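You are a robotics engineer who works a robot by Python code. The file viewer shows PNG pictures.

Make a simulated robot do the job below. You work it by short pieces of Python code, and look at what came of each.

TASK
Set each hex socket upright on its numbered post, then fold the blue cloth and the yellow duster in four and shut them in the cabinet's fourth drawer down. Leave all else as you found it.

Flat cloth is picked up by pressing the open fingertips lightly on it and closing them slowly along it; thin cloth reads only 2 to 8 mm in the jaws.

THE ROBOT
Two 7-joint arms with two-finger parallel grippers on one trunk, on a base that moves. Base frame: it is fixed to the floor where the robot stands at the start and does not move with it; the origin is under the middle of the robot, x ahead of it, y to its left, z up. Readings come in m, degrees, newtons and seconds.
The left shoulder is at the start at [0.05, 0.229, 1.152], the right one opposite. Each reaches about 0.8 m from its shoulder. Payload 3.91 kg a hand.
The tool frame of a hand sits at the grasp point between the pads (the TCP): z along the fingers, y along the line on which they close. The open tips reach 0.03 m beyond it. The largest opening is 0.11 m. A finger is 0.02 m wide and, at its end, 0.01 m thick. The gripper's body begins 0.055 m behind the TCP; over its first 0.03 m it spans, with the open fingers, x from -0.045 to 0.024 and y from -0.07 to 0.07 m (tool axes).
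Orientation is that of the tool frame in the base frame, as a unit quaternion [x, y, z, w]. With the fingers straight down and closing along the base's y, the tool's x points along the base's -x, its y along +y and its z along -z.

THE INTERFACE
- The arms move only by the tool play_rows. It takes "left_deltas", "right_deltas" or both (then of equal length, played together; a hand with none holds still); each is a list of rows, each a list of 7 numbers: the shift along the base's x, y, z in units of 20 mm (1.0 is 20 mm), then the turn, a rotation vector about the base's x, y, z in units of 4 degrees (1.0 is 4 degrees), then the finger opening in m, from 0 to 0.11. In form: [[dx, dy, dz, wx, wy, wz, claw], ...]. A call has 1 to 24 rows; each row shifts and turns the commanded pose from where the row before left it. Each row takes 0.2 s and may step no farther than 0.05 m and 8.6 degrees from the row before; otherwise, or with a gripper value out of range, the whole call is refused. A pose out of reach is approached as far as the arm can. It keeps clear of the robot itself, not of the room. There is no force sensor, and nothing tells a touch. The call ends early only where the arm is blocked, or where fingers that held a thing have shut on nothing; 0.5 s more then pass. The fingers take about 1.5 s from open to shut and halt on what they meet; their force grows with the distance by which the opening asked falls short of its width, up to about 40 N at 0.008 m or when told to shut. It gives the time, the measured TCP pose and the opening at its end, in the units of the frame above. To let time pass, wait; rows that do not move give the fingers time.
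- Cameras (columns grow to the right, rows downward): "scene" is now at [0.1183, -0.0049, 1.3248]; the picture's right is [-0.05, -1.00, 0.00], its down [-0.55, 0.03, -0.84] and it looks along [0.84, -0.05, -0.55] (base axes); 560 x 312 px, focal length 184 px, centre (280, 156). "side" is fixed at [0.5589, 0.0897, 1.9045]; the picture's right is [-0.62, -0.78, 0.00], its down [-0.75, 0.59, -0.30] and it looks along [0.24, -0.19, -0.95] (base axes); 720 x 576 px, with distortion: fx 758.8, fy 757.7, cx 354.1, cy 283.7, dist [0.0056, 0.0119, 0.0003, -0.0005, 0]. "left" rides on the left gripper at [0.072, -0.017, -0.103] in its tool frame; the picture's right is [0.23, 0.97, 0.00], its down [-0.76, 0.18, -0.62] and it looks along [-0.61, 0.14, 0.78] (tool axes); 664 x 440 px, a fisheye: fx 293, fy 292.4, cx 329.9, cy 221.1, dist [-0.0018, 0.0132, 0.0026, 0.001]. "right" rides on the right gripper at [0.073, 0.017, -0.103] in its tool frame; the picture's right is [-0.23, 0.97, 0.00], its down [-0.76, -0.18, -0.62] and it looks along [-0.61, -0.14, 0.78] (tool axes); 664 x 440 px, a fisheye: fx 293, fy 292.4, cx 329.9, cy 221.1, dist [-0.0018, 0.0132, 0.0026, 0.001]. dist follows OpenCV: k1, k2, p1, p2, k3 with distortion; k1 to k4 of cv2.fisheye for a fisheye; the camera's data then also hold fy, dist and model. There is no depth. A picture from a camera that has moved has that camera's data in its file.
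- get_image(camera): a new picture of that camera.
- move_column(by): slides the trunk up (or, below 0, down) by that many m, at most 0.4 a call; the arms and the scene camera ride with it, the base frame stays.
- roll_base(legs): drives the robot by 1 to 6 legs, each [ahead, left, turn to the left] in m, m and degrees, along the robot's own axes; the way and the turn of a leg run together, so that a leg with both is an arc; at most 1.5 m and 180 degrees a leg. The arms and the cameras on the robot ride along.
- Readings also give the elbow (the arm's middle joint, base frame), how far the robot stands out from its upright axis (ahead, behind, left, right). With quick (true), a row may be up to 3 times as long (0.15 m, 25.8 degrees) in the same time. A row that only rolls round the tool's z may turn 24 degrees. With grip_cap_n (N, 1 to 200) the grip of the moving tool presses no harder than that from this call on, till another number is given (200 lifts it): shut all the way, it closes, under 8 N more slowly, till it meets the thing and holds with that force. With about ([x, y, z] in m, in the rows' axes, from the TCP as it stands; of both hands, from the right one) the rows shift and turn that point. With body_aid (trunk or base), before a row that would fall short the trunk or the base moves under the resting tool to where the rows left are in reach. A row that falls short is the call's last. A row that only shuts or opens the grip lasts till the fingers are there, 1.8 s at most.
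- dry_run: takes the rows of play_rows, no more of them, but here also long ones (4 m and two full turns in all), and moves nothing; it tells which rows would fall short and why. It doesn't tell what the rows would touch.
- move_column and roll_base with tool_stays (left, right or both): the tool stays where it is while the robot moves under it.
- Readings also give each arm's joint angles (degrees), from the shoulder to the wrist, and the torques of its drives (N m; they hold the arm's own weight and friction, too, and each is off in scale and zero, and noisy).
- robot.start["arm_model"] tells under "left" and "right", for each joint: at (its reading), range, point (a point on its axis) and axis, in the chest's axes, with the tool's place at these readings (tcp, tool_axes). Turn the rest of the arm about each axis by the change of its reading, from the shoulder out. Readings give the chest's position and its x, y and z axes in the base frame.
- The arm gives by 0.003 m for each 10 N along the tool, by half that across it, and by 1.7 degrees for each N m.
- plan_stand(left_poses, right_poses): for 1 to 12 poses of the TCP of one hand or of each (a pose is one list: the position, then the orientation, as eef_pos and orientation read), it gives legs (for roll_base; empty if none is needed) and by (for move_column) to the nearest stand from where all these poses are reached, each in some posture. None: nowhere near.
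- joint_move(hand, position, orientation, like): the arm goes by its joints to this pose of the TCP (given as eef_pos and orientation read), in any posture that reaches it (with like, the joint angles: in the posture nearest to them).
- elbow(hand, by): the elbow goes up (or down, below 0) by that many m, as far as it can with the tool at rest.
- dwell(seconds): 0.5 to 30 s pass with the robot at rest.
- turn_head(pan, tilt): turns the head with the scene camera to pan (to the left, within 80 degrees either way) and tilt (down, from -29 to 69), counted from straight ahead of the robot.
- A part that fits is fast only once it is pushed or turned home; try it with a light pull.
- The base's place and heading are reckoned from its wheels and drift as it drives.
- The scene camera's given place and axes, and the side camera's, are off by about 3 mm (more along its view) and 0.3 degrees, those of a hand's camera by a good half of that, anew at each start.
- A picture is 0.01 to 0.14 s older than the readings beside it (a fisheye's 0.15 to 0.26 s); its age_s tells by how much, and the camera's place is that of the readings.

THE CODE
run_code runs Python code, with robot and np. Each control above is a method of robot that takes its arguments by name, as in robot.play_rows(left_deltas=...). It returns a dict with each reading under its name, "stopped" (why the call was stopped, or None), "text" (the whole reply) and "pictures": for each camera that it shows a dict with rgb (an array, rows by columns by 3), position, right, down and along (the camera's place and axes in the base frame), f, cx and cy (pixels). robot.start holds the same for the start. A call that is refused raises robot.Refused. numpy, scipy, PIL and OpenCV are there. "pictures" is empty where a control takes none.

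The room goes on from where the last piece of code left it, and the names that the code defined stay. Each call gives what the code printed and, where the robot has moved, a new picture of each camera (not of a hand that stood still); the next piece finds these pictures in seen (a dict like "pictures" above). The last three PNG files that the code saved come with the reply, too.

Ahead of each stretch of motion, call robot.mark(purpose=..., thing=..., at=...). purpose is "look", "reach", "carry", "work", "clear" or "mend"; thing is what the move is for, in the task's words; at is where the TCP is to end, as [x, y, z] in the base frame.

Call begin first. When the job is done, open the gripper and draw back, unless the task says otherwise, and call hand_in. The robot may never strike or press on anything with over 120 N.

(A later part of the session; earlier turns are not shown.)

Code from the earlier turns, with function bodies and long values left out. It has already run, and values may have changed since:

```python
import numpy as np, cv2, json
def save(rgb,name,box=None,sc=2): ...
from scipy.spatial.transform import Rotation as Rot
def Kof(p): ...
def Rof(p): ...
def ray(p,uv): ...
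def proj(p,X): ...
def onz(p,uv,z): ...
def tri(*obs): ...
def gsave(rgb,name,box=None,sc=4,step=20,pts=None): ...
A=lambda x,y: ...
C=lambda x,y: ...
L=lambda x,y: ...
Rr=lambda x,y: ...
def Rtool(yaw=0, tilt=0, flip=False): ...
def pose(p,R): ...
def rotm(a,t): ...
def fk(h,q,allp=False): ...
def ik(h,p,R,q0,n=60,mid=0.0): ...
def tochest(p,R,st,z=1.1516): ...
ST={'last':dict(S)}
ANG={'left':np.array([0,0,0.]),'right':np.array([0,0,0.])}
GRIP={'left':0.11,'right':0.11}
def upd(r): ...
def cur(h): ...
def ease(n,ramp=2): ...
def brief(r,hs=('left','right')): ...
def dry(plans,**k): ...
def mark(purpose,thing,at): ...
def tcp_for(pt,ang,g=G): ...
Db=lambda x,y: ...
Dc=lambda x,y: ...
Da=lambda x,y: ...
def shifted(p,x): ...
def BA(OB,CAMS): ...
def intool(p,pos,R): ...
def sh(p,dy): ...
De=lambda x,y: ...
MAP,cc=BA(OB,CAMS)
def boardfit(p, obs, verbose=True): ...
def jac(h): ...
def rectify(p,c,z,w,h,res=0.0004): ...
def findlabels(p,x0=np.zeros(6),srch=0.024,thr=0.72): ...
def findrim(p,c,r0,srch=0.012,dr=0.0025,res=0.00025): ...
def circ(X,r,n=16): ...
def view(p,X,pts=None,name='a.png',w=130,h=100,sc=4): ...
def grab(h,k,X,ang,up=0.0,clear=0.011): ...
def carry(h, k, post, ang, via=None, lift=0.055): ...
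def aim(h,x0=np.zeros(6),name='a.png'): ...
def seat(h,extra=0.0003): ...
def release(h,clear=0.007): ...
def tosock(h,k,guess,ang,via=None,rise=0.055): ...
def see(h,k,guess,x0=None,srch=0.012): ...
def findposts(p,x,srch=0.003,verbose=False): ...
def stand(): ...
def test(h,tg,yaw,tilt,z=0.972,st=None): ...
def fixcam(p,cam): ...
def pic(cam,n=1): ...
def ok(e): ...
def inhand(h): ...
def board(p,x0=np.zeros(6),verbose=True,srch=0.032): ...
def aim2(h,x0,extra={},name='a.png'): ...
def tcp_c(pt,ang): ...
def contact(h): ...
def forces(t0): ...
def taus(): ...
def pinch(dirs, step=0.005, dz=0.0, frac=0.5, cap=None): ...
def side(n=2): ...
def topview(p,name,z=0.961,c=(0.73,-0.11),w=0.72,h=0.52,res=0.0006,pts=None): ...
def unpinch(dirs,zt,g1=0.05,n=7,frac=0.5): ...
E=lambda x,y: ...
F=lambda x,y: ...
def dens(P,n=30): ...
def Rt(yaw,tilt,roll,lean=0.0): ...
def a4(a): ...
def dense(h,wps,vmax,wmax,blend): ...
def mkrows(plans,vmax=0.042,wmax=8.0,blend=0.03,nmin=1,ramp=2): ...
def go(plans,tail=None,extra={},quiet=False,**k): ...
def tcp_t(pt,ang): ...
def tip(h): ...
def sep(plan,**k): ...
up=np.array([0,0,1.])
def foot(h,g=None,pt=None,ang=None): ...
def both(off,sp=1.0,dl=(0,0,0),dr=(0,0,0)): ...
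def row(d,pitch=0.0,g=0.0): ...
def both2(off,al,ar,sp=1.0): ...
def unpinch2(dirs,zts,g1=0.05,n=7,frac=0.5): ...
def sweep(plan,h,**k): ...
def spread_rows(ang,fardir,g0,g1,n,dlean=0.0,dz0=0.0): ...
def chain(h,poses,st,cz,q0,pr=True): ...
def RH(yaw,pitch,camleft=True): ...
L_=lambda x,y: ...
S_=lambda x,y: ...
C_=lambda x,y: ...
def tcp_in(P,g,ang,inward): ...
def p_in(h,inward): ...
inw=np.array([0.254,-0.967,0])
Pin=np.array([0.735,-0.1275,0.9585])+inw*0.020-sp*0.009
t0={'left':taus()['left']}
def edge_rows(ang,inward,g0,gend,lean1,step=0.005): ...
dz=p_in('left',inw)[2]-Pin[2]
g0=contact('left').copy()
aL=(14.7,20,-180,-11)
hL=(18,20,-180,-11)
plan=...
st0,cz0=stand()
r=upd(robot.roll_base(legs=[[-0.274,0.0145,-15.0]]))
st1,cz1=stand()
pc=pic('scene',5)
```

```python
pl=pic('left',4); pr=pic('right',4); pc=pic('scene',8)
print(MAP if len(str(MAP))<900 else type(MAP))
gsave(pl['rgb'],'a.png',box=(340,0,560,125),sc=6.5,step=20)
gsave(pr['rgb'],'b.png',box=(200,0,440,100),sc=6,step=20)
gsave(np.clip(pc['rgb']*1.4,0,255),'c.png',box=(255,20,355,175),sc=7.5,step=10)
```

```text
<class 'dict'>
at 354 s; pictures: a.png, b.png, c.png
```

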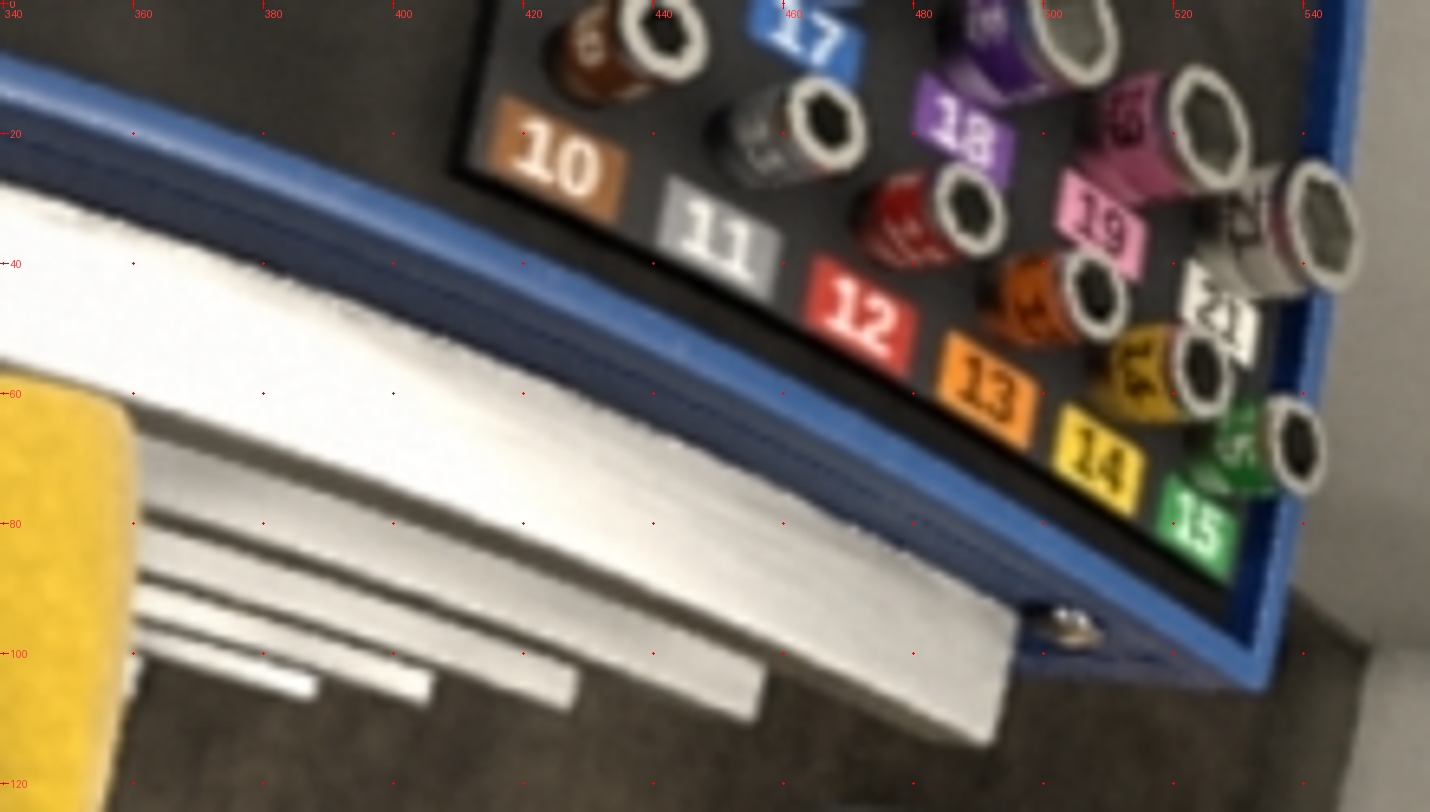

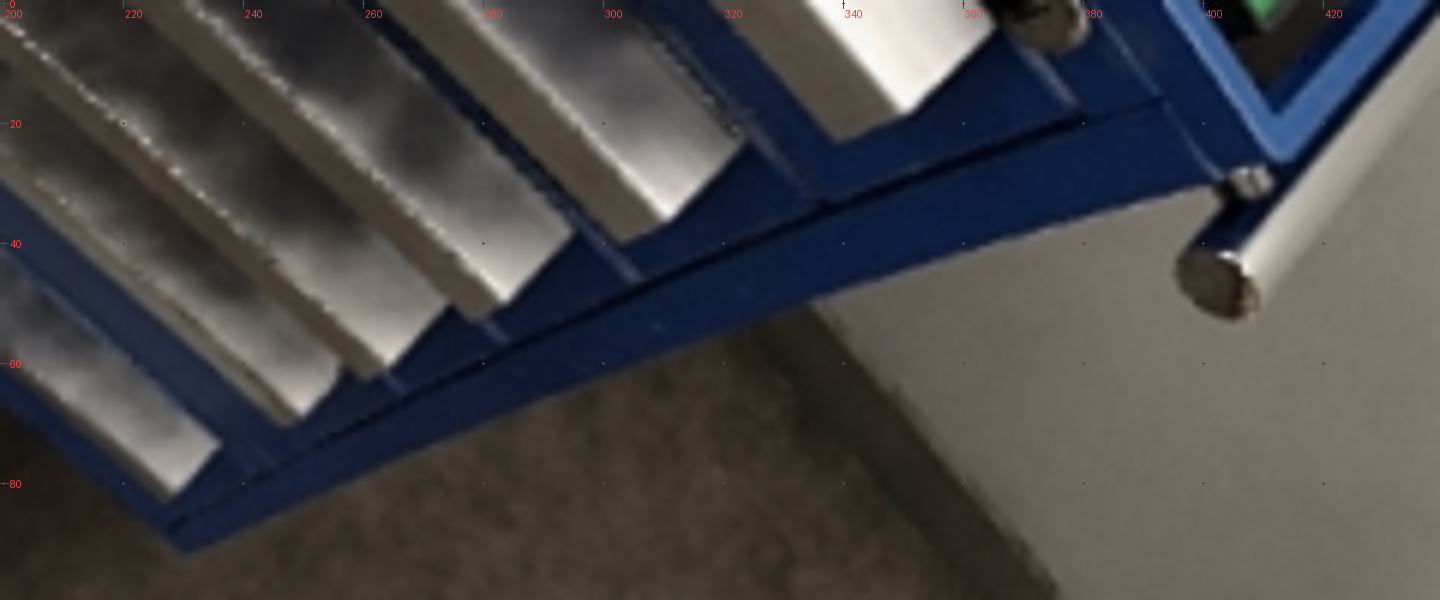

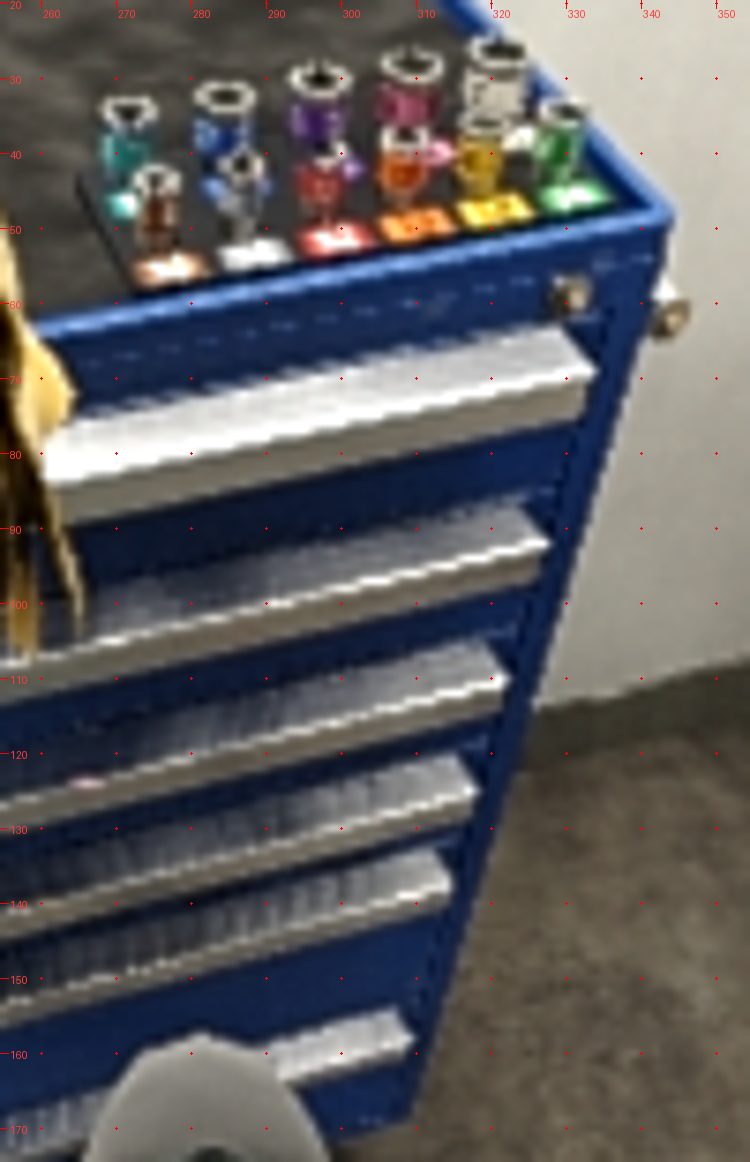

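```python
LA=lambda x,y:(340+x/6.5-.5,y/6.5-.5); RB=lambda x,y:(200+x/6-.5,y/6-.5); CC=lambda x,y:(255+x/7.5-.5,20+y/7.5-.5)
obs={'h1':(LA(997,737),RB(906,115),CC(596,373)),'h2':(LA(758,716),RB(668,221),CC(549,544)),'h3':(LA(575,705),RB(503,304),CC(510,682)),'h4':(LA(429,700),RB(385,369),CC(478,793)),'h5':(LA(315,696),RB(300,418),CC(453,886)),'top':(LA(1268,688),RB(1283,163),CC(674,215))}
for k,(a,b,c) in obs.items():
    X,e=tri((pl,a),(pr,b),(pc,c)); X2,e2_=tri((pl,a),(pr,b)); print(k,X.round(4),(e*1000).round(1),'| hands',X2.round(4),(e2_*1000).round(1))
X,e=tri((pl,LA(1020,615)),(pr,RB(992,33)),(pc,CC(560,325))); print('h1 back',X.round(4),(e*1000).round(1))
X,e=tri((pl,LA(990,748)),(pr,RB(838,143)),(pc,CC(585,412))); print('h1 lip bottom',X.round(4),(e*1000).round(1))
X,e=tri((pr,RB(450,303)),(pc,CC(456,757))); print('h4 back',X.round(4),(e*1000).round(1))
X,e=tri((pr,RB(362,381)),(pc,CC(472,818))); print('h4 lip bottom',X.round(4),(e*1000).round(1))
for nm,a,b in [('s10',LA(665,35),CC(157,180)),('s15',LA(1298,442),CC(563,110))]:
    X,e=tri((pl,a),(pc,b)); print(nm,X.round(4),(e*1000).round(1),'left on z',onz(pl,a,0.989).round(4))
ps=side(3); print('side s10',onz(ps,(565,353),0.989).round(4),'s15',onz(ps,(667,259),0.989).round(4),'top',onz(ps,(705,271),0.968).round(4))
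print('h4 left end',onz(pc,(187.5,158.5),0.652).round(4))
```

```text
h1 [ 0.4798 -0.4202  0.9201] [2.3 3.6 1.6] | hands [ 0.4804 -0.4207  0.918 ] [2.8 2.8]
h2 [ 0.4787 -0.4187  0.8281] [2.6 4.4 2.4] | hands [ 0.4798 -0.4199  0.8234] [3.2 3.2]
h3 [ 0.4777 -0.4173  0.7357] [3.3 5.5 2.5] | hands [ 0.479  -0.4192  0.7287] [4. 4.]
h4 [ 0.4764 -0.4155  0.6442] [3.7 6.6 3.4] | hands [ 0.4783 -0.4186  0.632 ] [4.3 4.3]
h5 [ 0.4763 -0.4148  0.5515] [4.3 7.2 3.6] | hands [ 0.4786 -0.4181  0.5361] [4.7 4.7]
top [ 0.5166 -0.4651  0.9633] [0.9 3.2 2.9] | hands [ 0.5172 -0.4678  0.9607] [1.4 1.4]
h1 back [ 0.5114 -0.4171  0.9222] [1.4 4.4 3.4]
h1 lip bottom [ 0.4749 -0.4195  0.9088] [10.   7.3  3.4]
h4 back [ 0.5002 -0.4114  0.6548] [3.3 3.3]
h4 lip bottom [ 0.4658 -0.4115  0.6369] [3. 3.]
s10 [ 0.5504 -0.2394  0.9937] [0.1 0.1] left on z [ 0.5535 -0.2423  0.989 ]
s15 [ 0.5599 -0.4216  0.9928] [0.6 0.6] left on z [ 0.5621 -0.4254  0.989 ]
side s10 [ 0.5494 -0.2365  0.989 ] s15 [ 0.5574 -0.4222  0.989 ] top [ 0.5151 -0.4605  0.968 ]
h4 left end [0.4502 0.1619 0.652 ]
at 354 s; pictures: none, as the robot has not moved
```

```python
mark('reach','fourth drawer',[0.39,-0.38,0.655])
r=upd(robot.move_column(by=-0.11)); brief(r); print(stand(),r['stands out'])
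hv=np.array([0.9988,0.049,0]); hu=np.array([-0.049,0.9988,0])
aH=(92.8,15,180,-82)
E4=np.array([0.476,-0.345,0.645])       # front top edge of the fourth pull where I grip it
tg=E4+hv*0.021+up*-0.011                 # tip centre in the grip
plan={'right':[(tcp_t(tg-hv*0.10+up*0.06,aH),aH,0.055),(tcp_t(tg-hv*0.075+up*0.008,aH),aH,0.055,0.7)]}
r=dry(plan)
p2={'right':plan['right']+[(tcp_t(tg,aH),aH,0.055),(tcp_t(tg-hv*0.265,aH),aH,0.0)]}
r=dry(p2,blend=0.0)
```

```text
t 355.6 stopped: None
  left [ 0.3434 -0.1275  1.0354] gap 0.0038 q [ 132.   27. -108.  104.  -73.   74.   93.] tau [10.86  0.26  4.77 -3.83 -0.36 -0.29  0.03]
  right [ 0.2631 -0.4324  0.9883] gap 0.0549 q [ 108.   66.  -89.  126. -105.   80.  -17.] tau [ 8.94 -1.73  5.63 -1.39 -0.63 -0.42 -0.07]
((-0.115, -0.0696, np.float64(-15.44406373808168)), 1.0409) [0.51, 0.3, 0.42, 0.56]
12 rows; every row is in reach
20 rows; every row is in reach
at 356 s; pictures: scene, right, left, side
```

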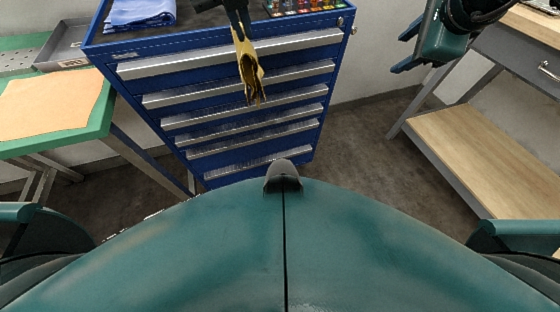

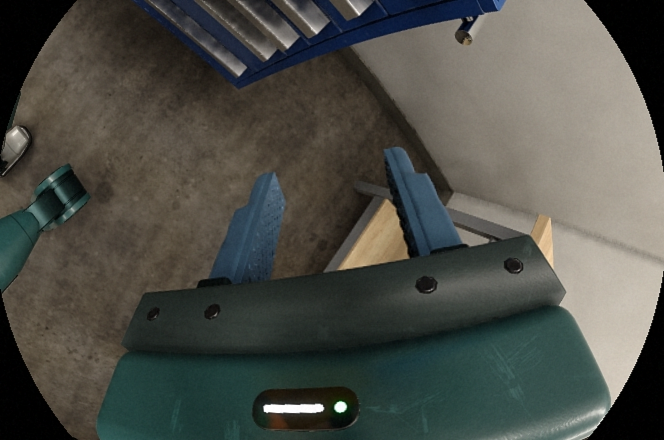

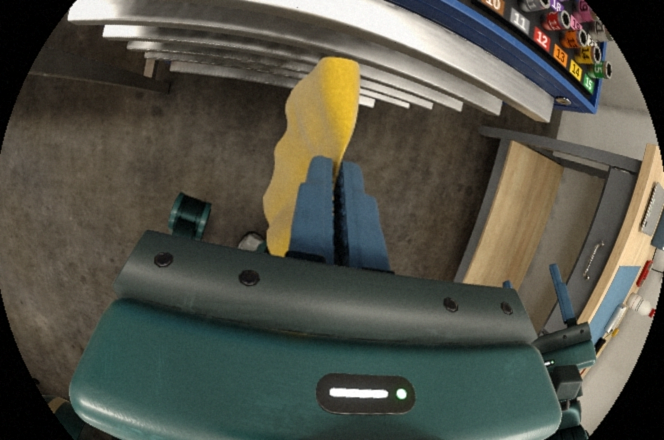

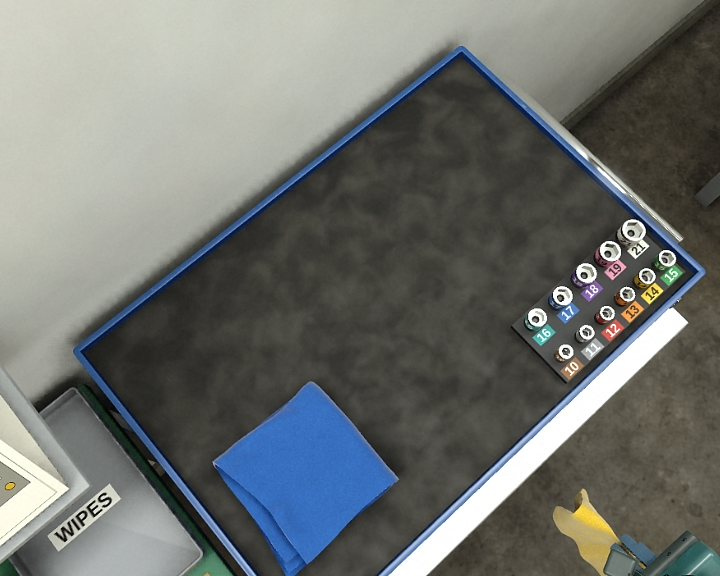

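```python
prA=pic('right',4)
mark('reach','fourth drawer',plan['right'][-1][0])
r=go(plan)
pr=pic('right',4); gsave(pr['rgb'],'b.png',sc=2,step=40)
pc=pic('scene',5); gsave(np.clip(pc['rgb']*1.4,0,255),'c.png',box=(240,0,400,175),sc=6,step=20)
print(tip('right'))
```

```text
right 12 rows; off mm [ 0.1  0.1 -0.9] deg [ 0.04 -0.21  0.02]
t 360.4 stopped: None
  right [ 0.3944 -0.3566  0.6451] gap 0.0549 q [  25.   32.  -56.   72. -140.  -15.  -86.] tau [10.21  2.57  4.48  4.07  0.02 -0.94 -0.1 ]
[ 0.4222 -0.3476  0.6412]
at 360 s; pictures: scene, right, side, b.png, c.png
```

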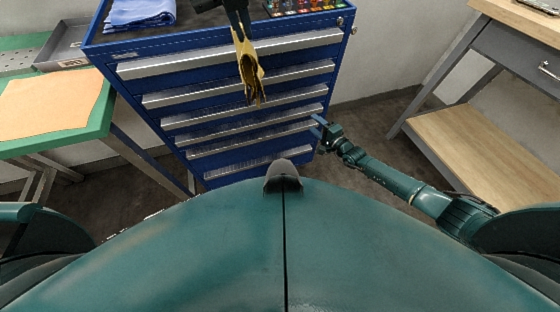

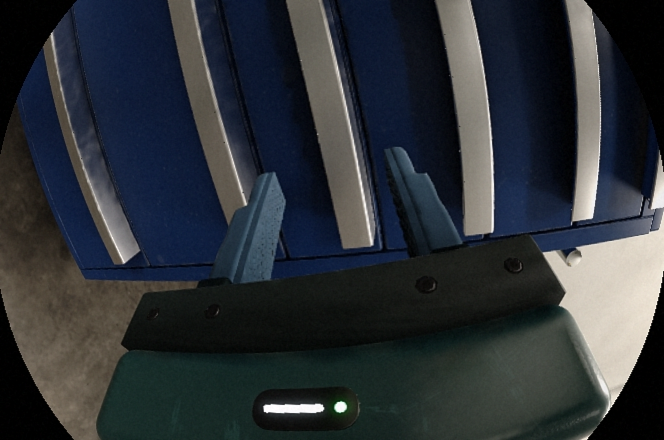

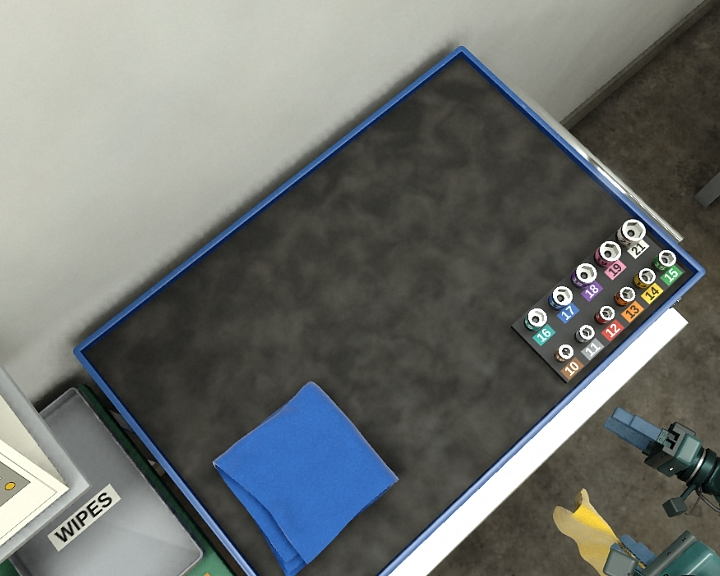

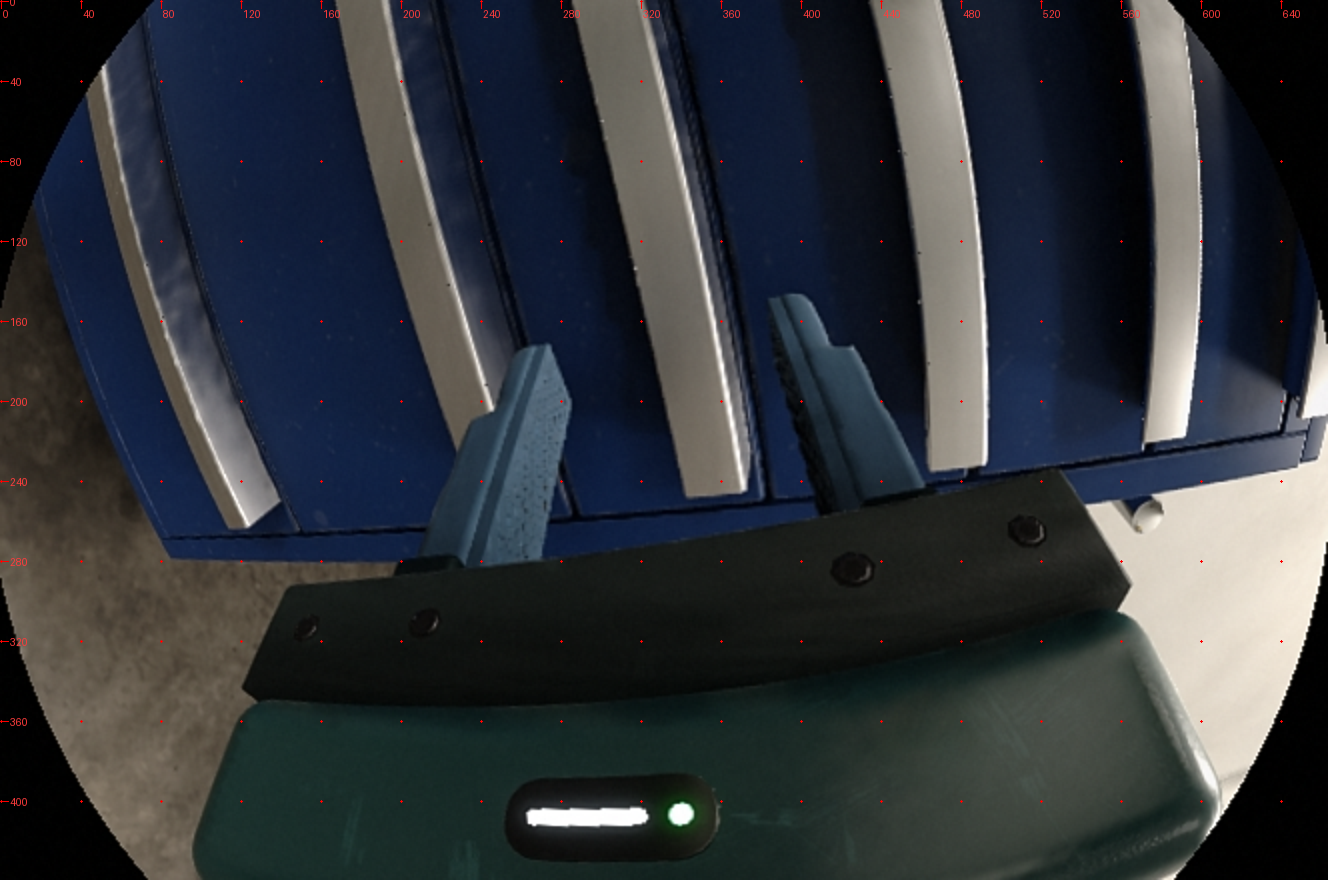

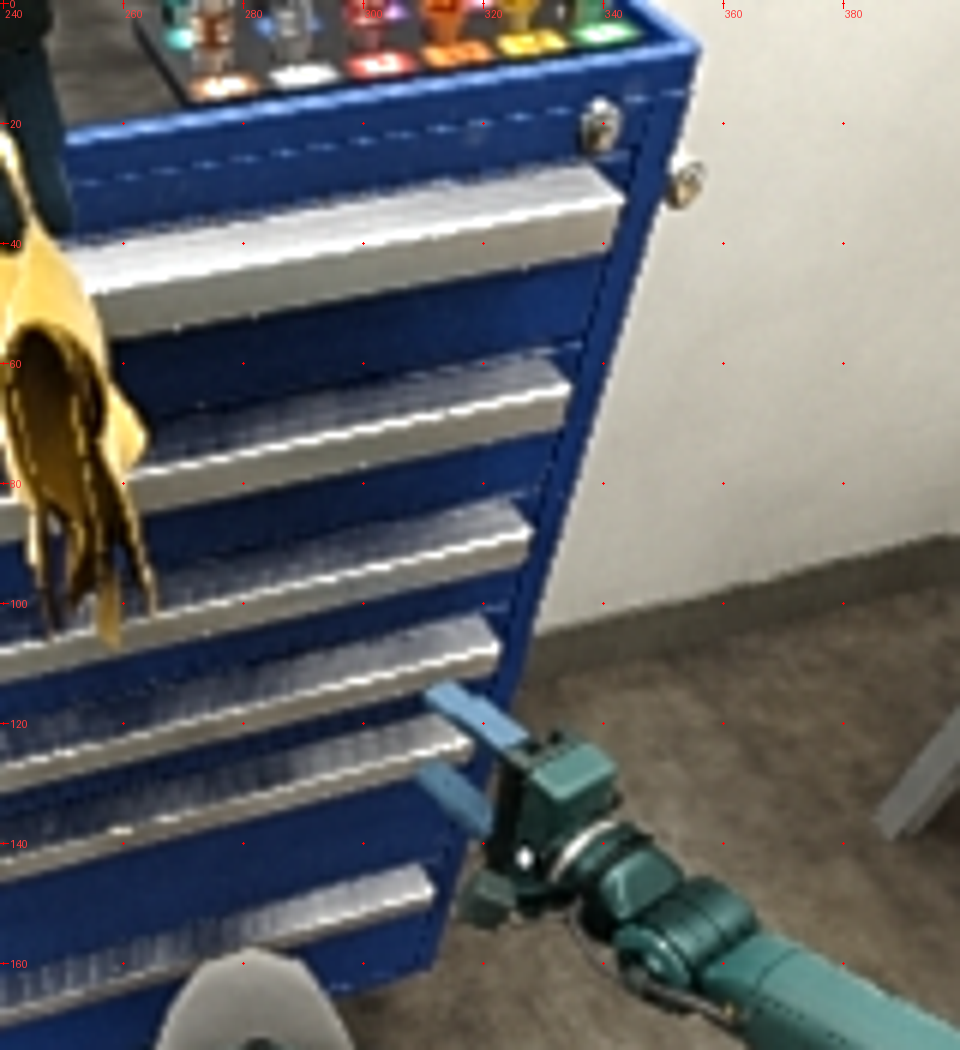

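```python
gsave(prA['rgb'],'a.png',box=(220,0,380,100),sc=8,step=10)
gsave(np.clip(pr['rgb']*1.5,0,255),'b.png',box=(320,200,510,270),sc=7,step=10)
```

```text
at 360 s; pictures: a.png, b.png
```

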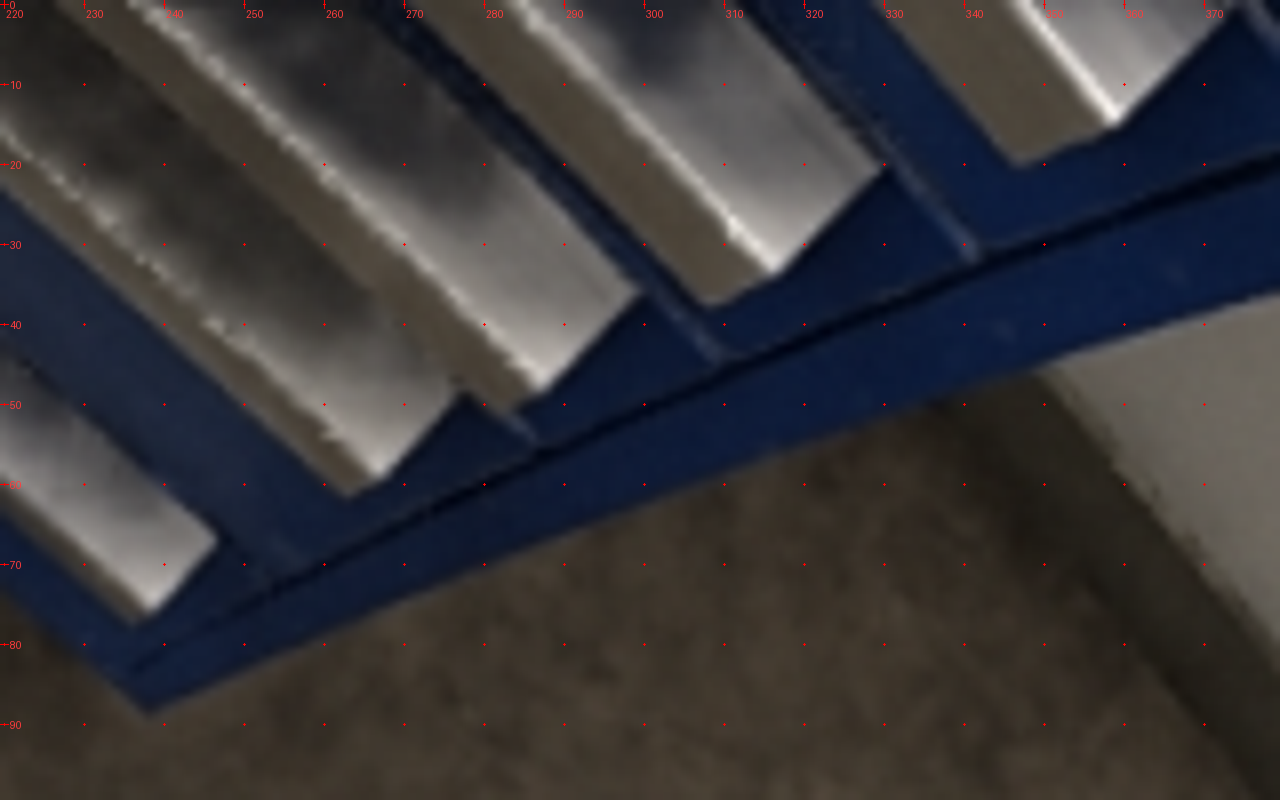

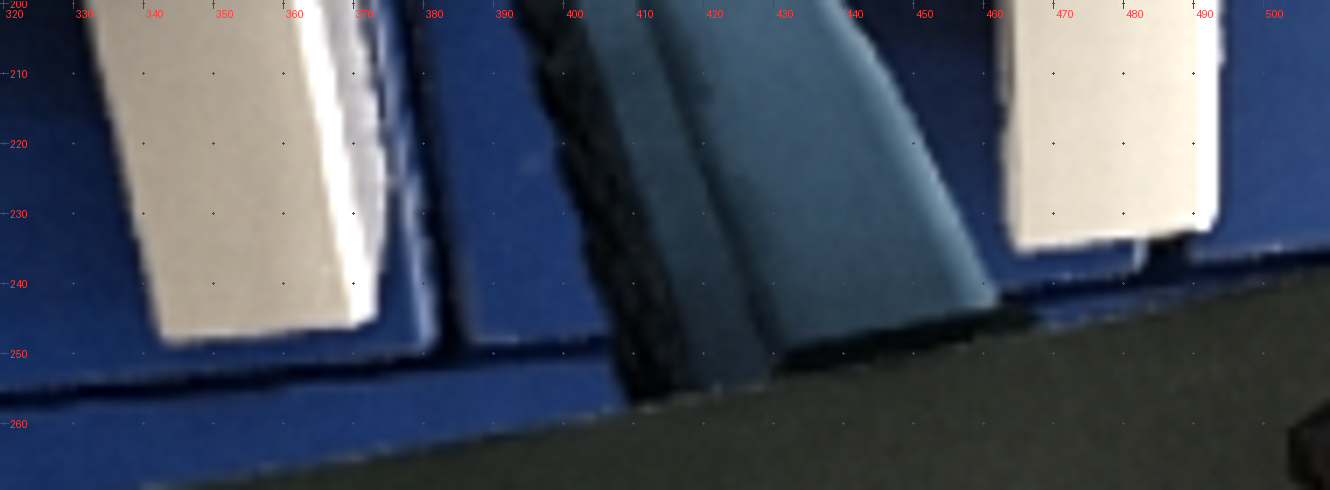

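```python
for nm,a,b in [('h4 top front',(287.3,48.6),(372.3,245.8)),('h4 lip bottom',(282,51.7),(342.7,248.6)),('h4 back',(299.6,35.8),(374.5,222)),('h3 top front',(316.3,33.7),(493,232.3)),('h3 lip bottom',(308,38),(464.7,235.6)),('gap 3/4',(310.5,44.8),(384,250.5)),('gap 4/5',(287,56),(287,259))]:
    X,e=tri((prA,a),(pr,b)); print(nm,X.round(4),(e*1000).round(1))
# direction of the lip's lower edge: rays onto its height
X,_=tri((prA,(282,51.7)),(pr,(342.7,248.6)))
print(pr['position'])
```

```text
h4 top front [ 0.4683 -0.4153  0.6491] [1. 1.]
h4 lip bottom [ 0.4686 -0.4155  0.6265] [1.3 1.3]
h4 back [ 0.5019 -0.4121  0.6491] [2.6 2.6]
h3 top front [ 0.47   -0.4164  0.7401] [0.1 0.1]
h3 lip bottom [ 0.4691 -0.4161  0.7178] [0.6 0.6]
gap 3/4 [ 0.5027 -0.4376  0.6535] [0.3 0.3]
gap 4/5 [ 0.5007 -0.4366  0.5627] [1.1 1.1]
[ 0.2769 -0.3188  0.6781]
at 360 s; pictures: none, as the robot has not moved
```

```python
tg=np.array([0.4855,-0.345,0.6364])
mark('reach','fourth drawer',tcp_t(tg,aH))
r=go({'right':[(tcp_t(tg-hv*0.03+up*0.003,aH),aH,0.05,0.6),(tcp_t(tg,aH),aH,0.045,0.35)]},blend=0.01)
pr=pic('right',3); gsave(np.clip(pr['rgb']*1.3,0,255),'b.png',box=(220,60,470,290),sc=4.5,step=20); print(tip('right'))
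```

```text
right 6 rows; off mm [ 0.5 -0.7  0.9] deg [-0.16  0.34  0.03]
t 361.9 stopped: None
  right [ 0.4582 -0.3547  0.6413] gap 0.0458 q [  38.   24.  -66.   54. -141.  -20.  -76.] tau [12.69  1.59  3.98  3.29  0.02 -0.89 -0.06]
[ 0.486  -0.3457  0.6371]
at 362 s; pictures: scene, right, side, b.png
```

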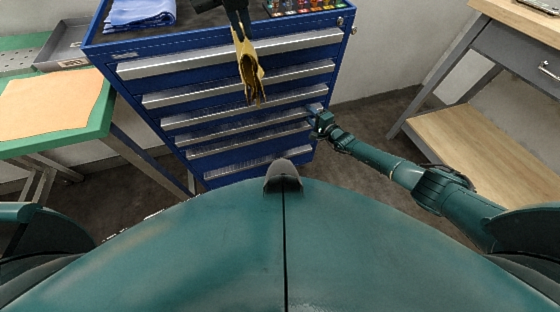

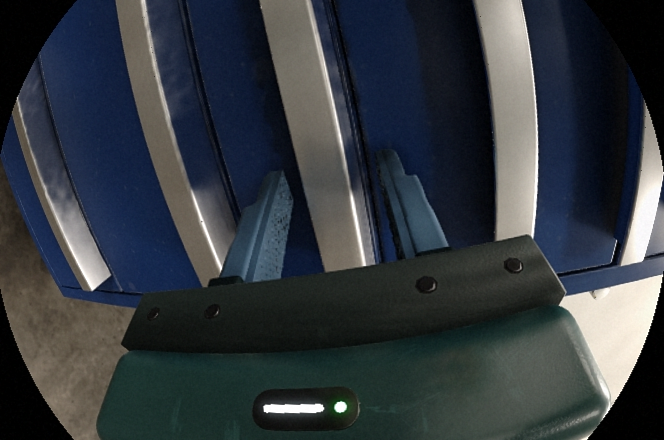

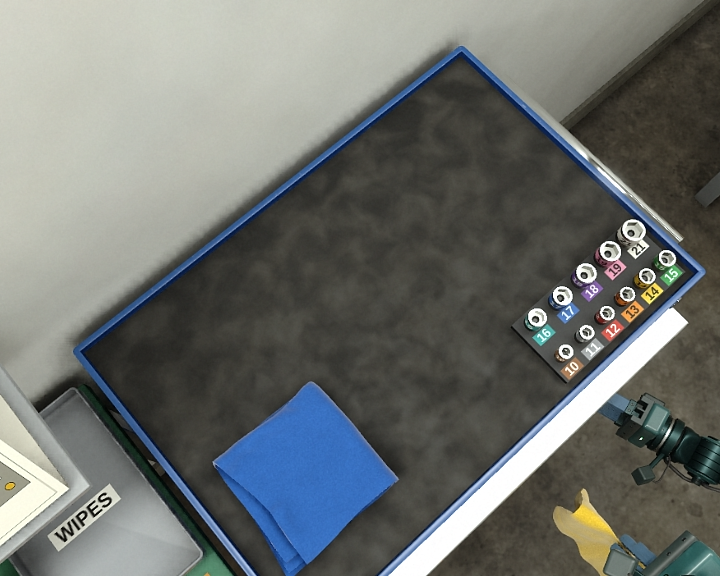

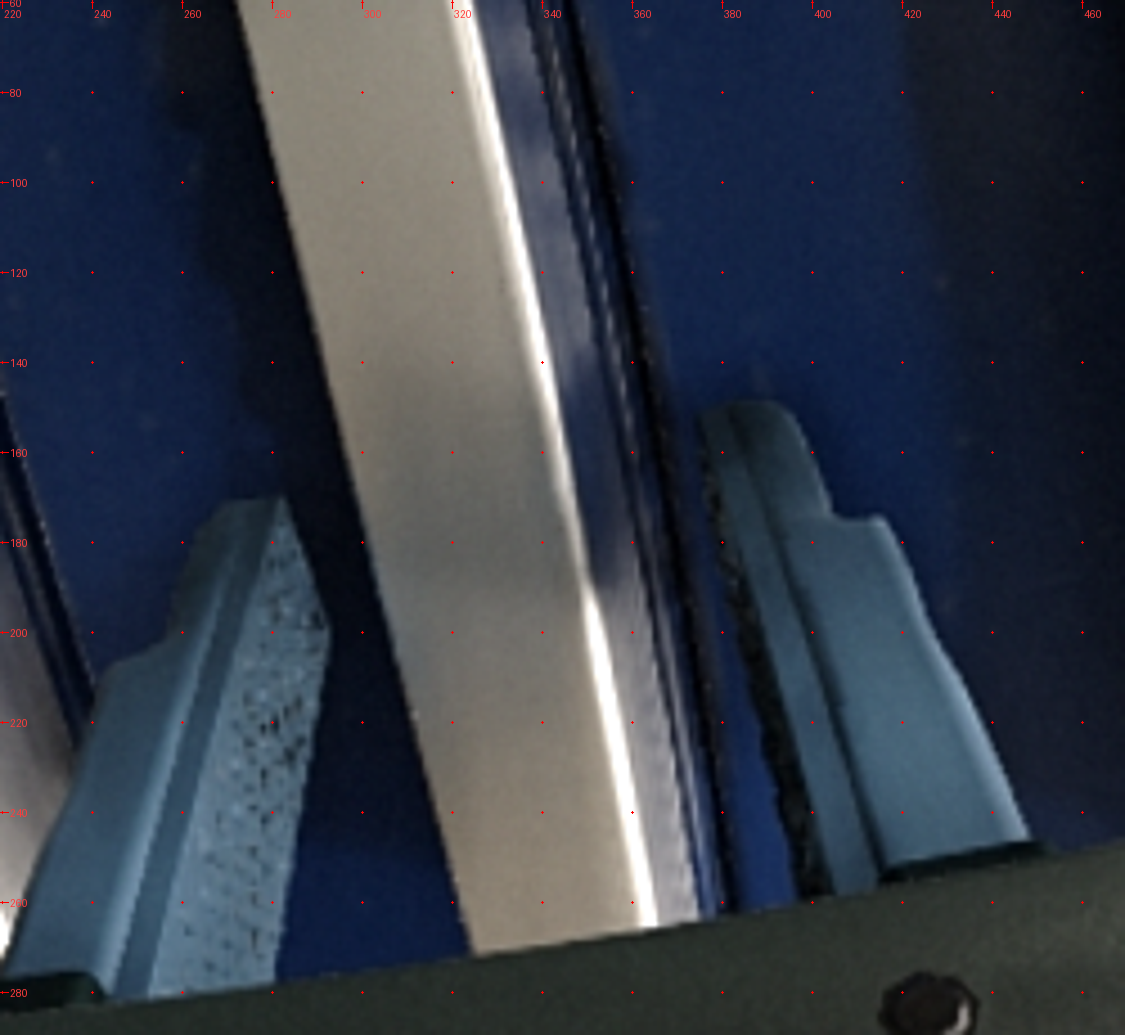

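```python
r=upd(robot.play_rows(right_deltas=[[0]*6+[0.0]],grip_cap_n=35)); GRIP['right']=0.0; brief(r,['right'])
t0={'right':taus()['right']}; p0=cur('right')[0].copy(); print(tip('right'))
if 0.012<r['right_finger_gap']<0.026:
    mark('work','fourth drawer',p0-hv*0.265)
    r=upd(robot.play_rows(right_deltas=[[float(v) for v in list(-hv*0.004/0.02)+[0,0,0,0.0]]]*2)); brief(r,['right']); forces(t0); print('moved',((cur('right')[0]-p0)*1000).round(1))
    pr=pic('right',2); gsave(np.clip(pr['rgb']*1.3,0,255),'b.png',box=(220,60,470,290),sc=4.5,step=20)
```

```text
t 363.5 stopped: None
  right [ 0.4578 -0.3546  0.6397] gap 0.0259 q [  38.   24.  -66.   54. -141.  -20.  -77.] tau [15.7   0.35  5.59  5.55  0.1  -1.86 -0.07]
[ 0.4856 -0.3456  0.6355]
t 364.2 stopped: None
  right [ 0.4552 -0.3547  0.6397] gap 0.0259 q [  37.   25.  -66.   55. -141.  -20.  -77.] tau [13.84  0.61  4.29  5.64 -0.13 -2.68 -0.05]
right force ~ [ 6.9  1.3 -1.3] contact pt [ 0.486  -0.355   0.6352]
moved [-2.6 -0.1  0. ]
at 364 s; pictures: scene, right, side, b.png
```

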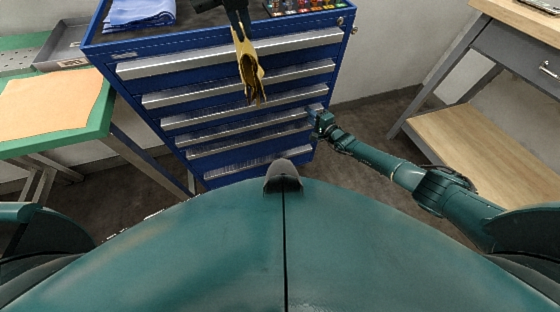

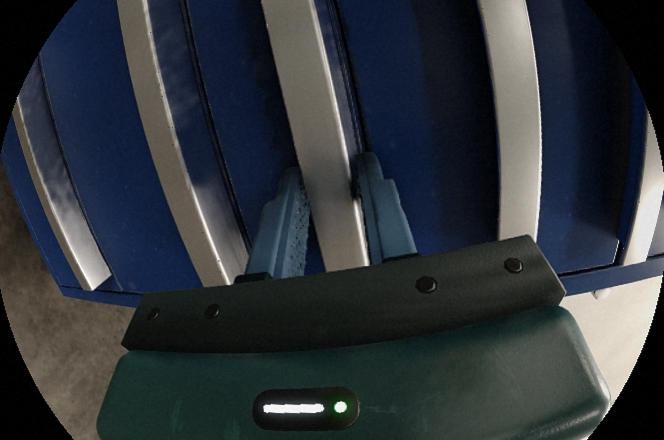

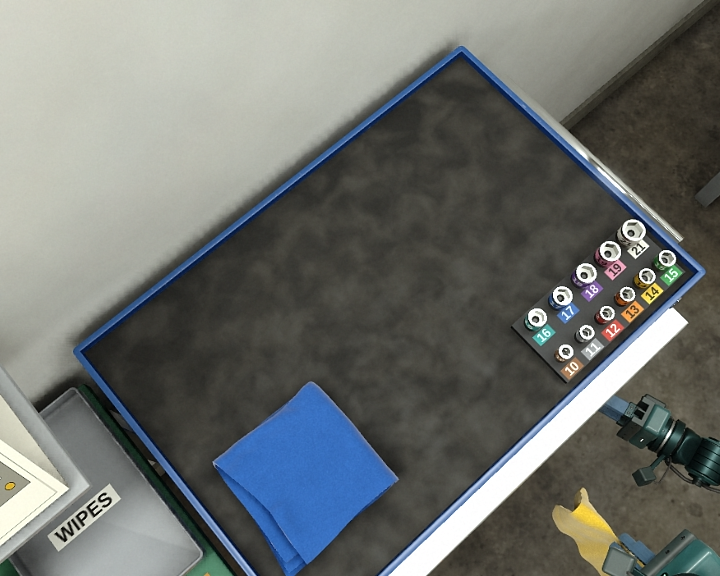

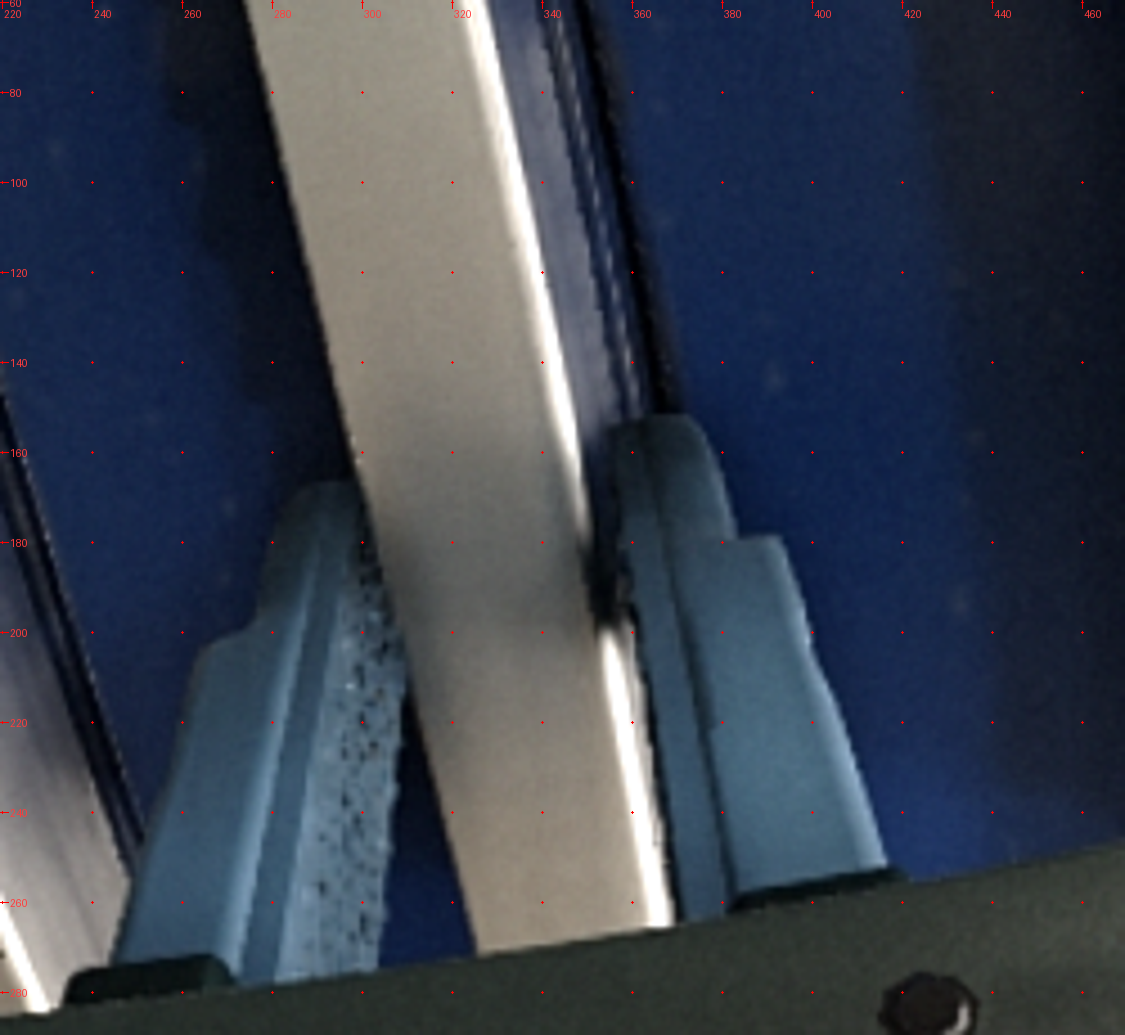

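```python
s=pic('scene',4); r_=pic('right',3); sd=side(2)
from PIL import Image
Image.fromarray(s['rgb']).resize((1680,936),Image.BICUBIC).save('a.png')
Image.fromarray(r_['rgb']).resize((1328,880),Image.BICUBIC).save('b.png')
Image.fromarray(sd['rgb']).resize((1440,1152),Image.BICUBIC).save('c.png')
forces(t0); print(cur('right')[0], ST['last']['right_joint torques'])
```

```text
right force ~ [ 6.9  1.3 -1.3] contact pt [ 0.486  -0.355   0.6352]
[ 0.4552 -0.3547  0.6397] [13.84, 0.61, 4.29, 5.64, -0.13, -2.68, -0.05]
at 364 s; pictures: a.png, b.png, c.png
```

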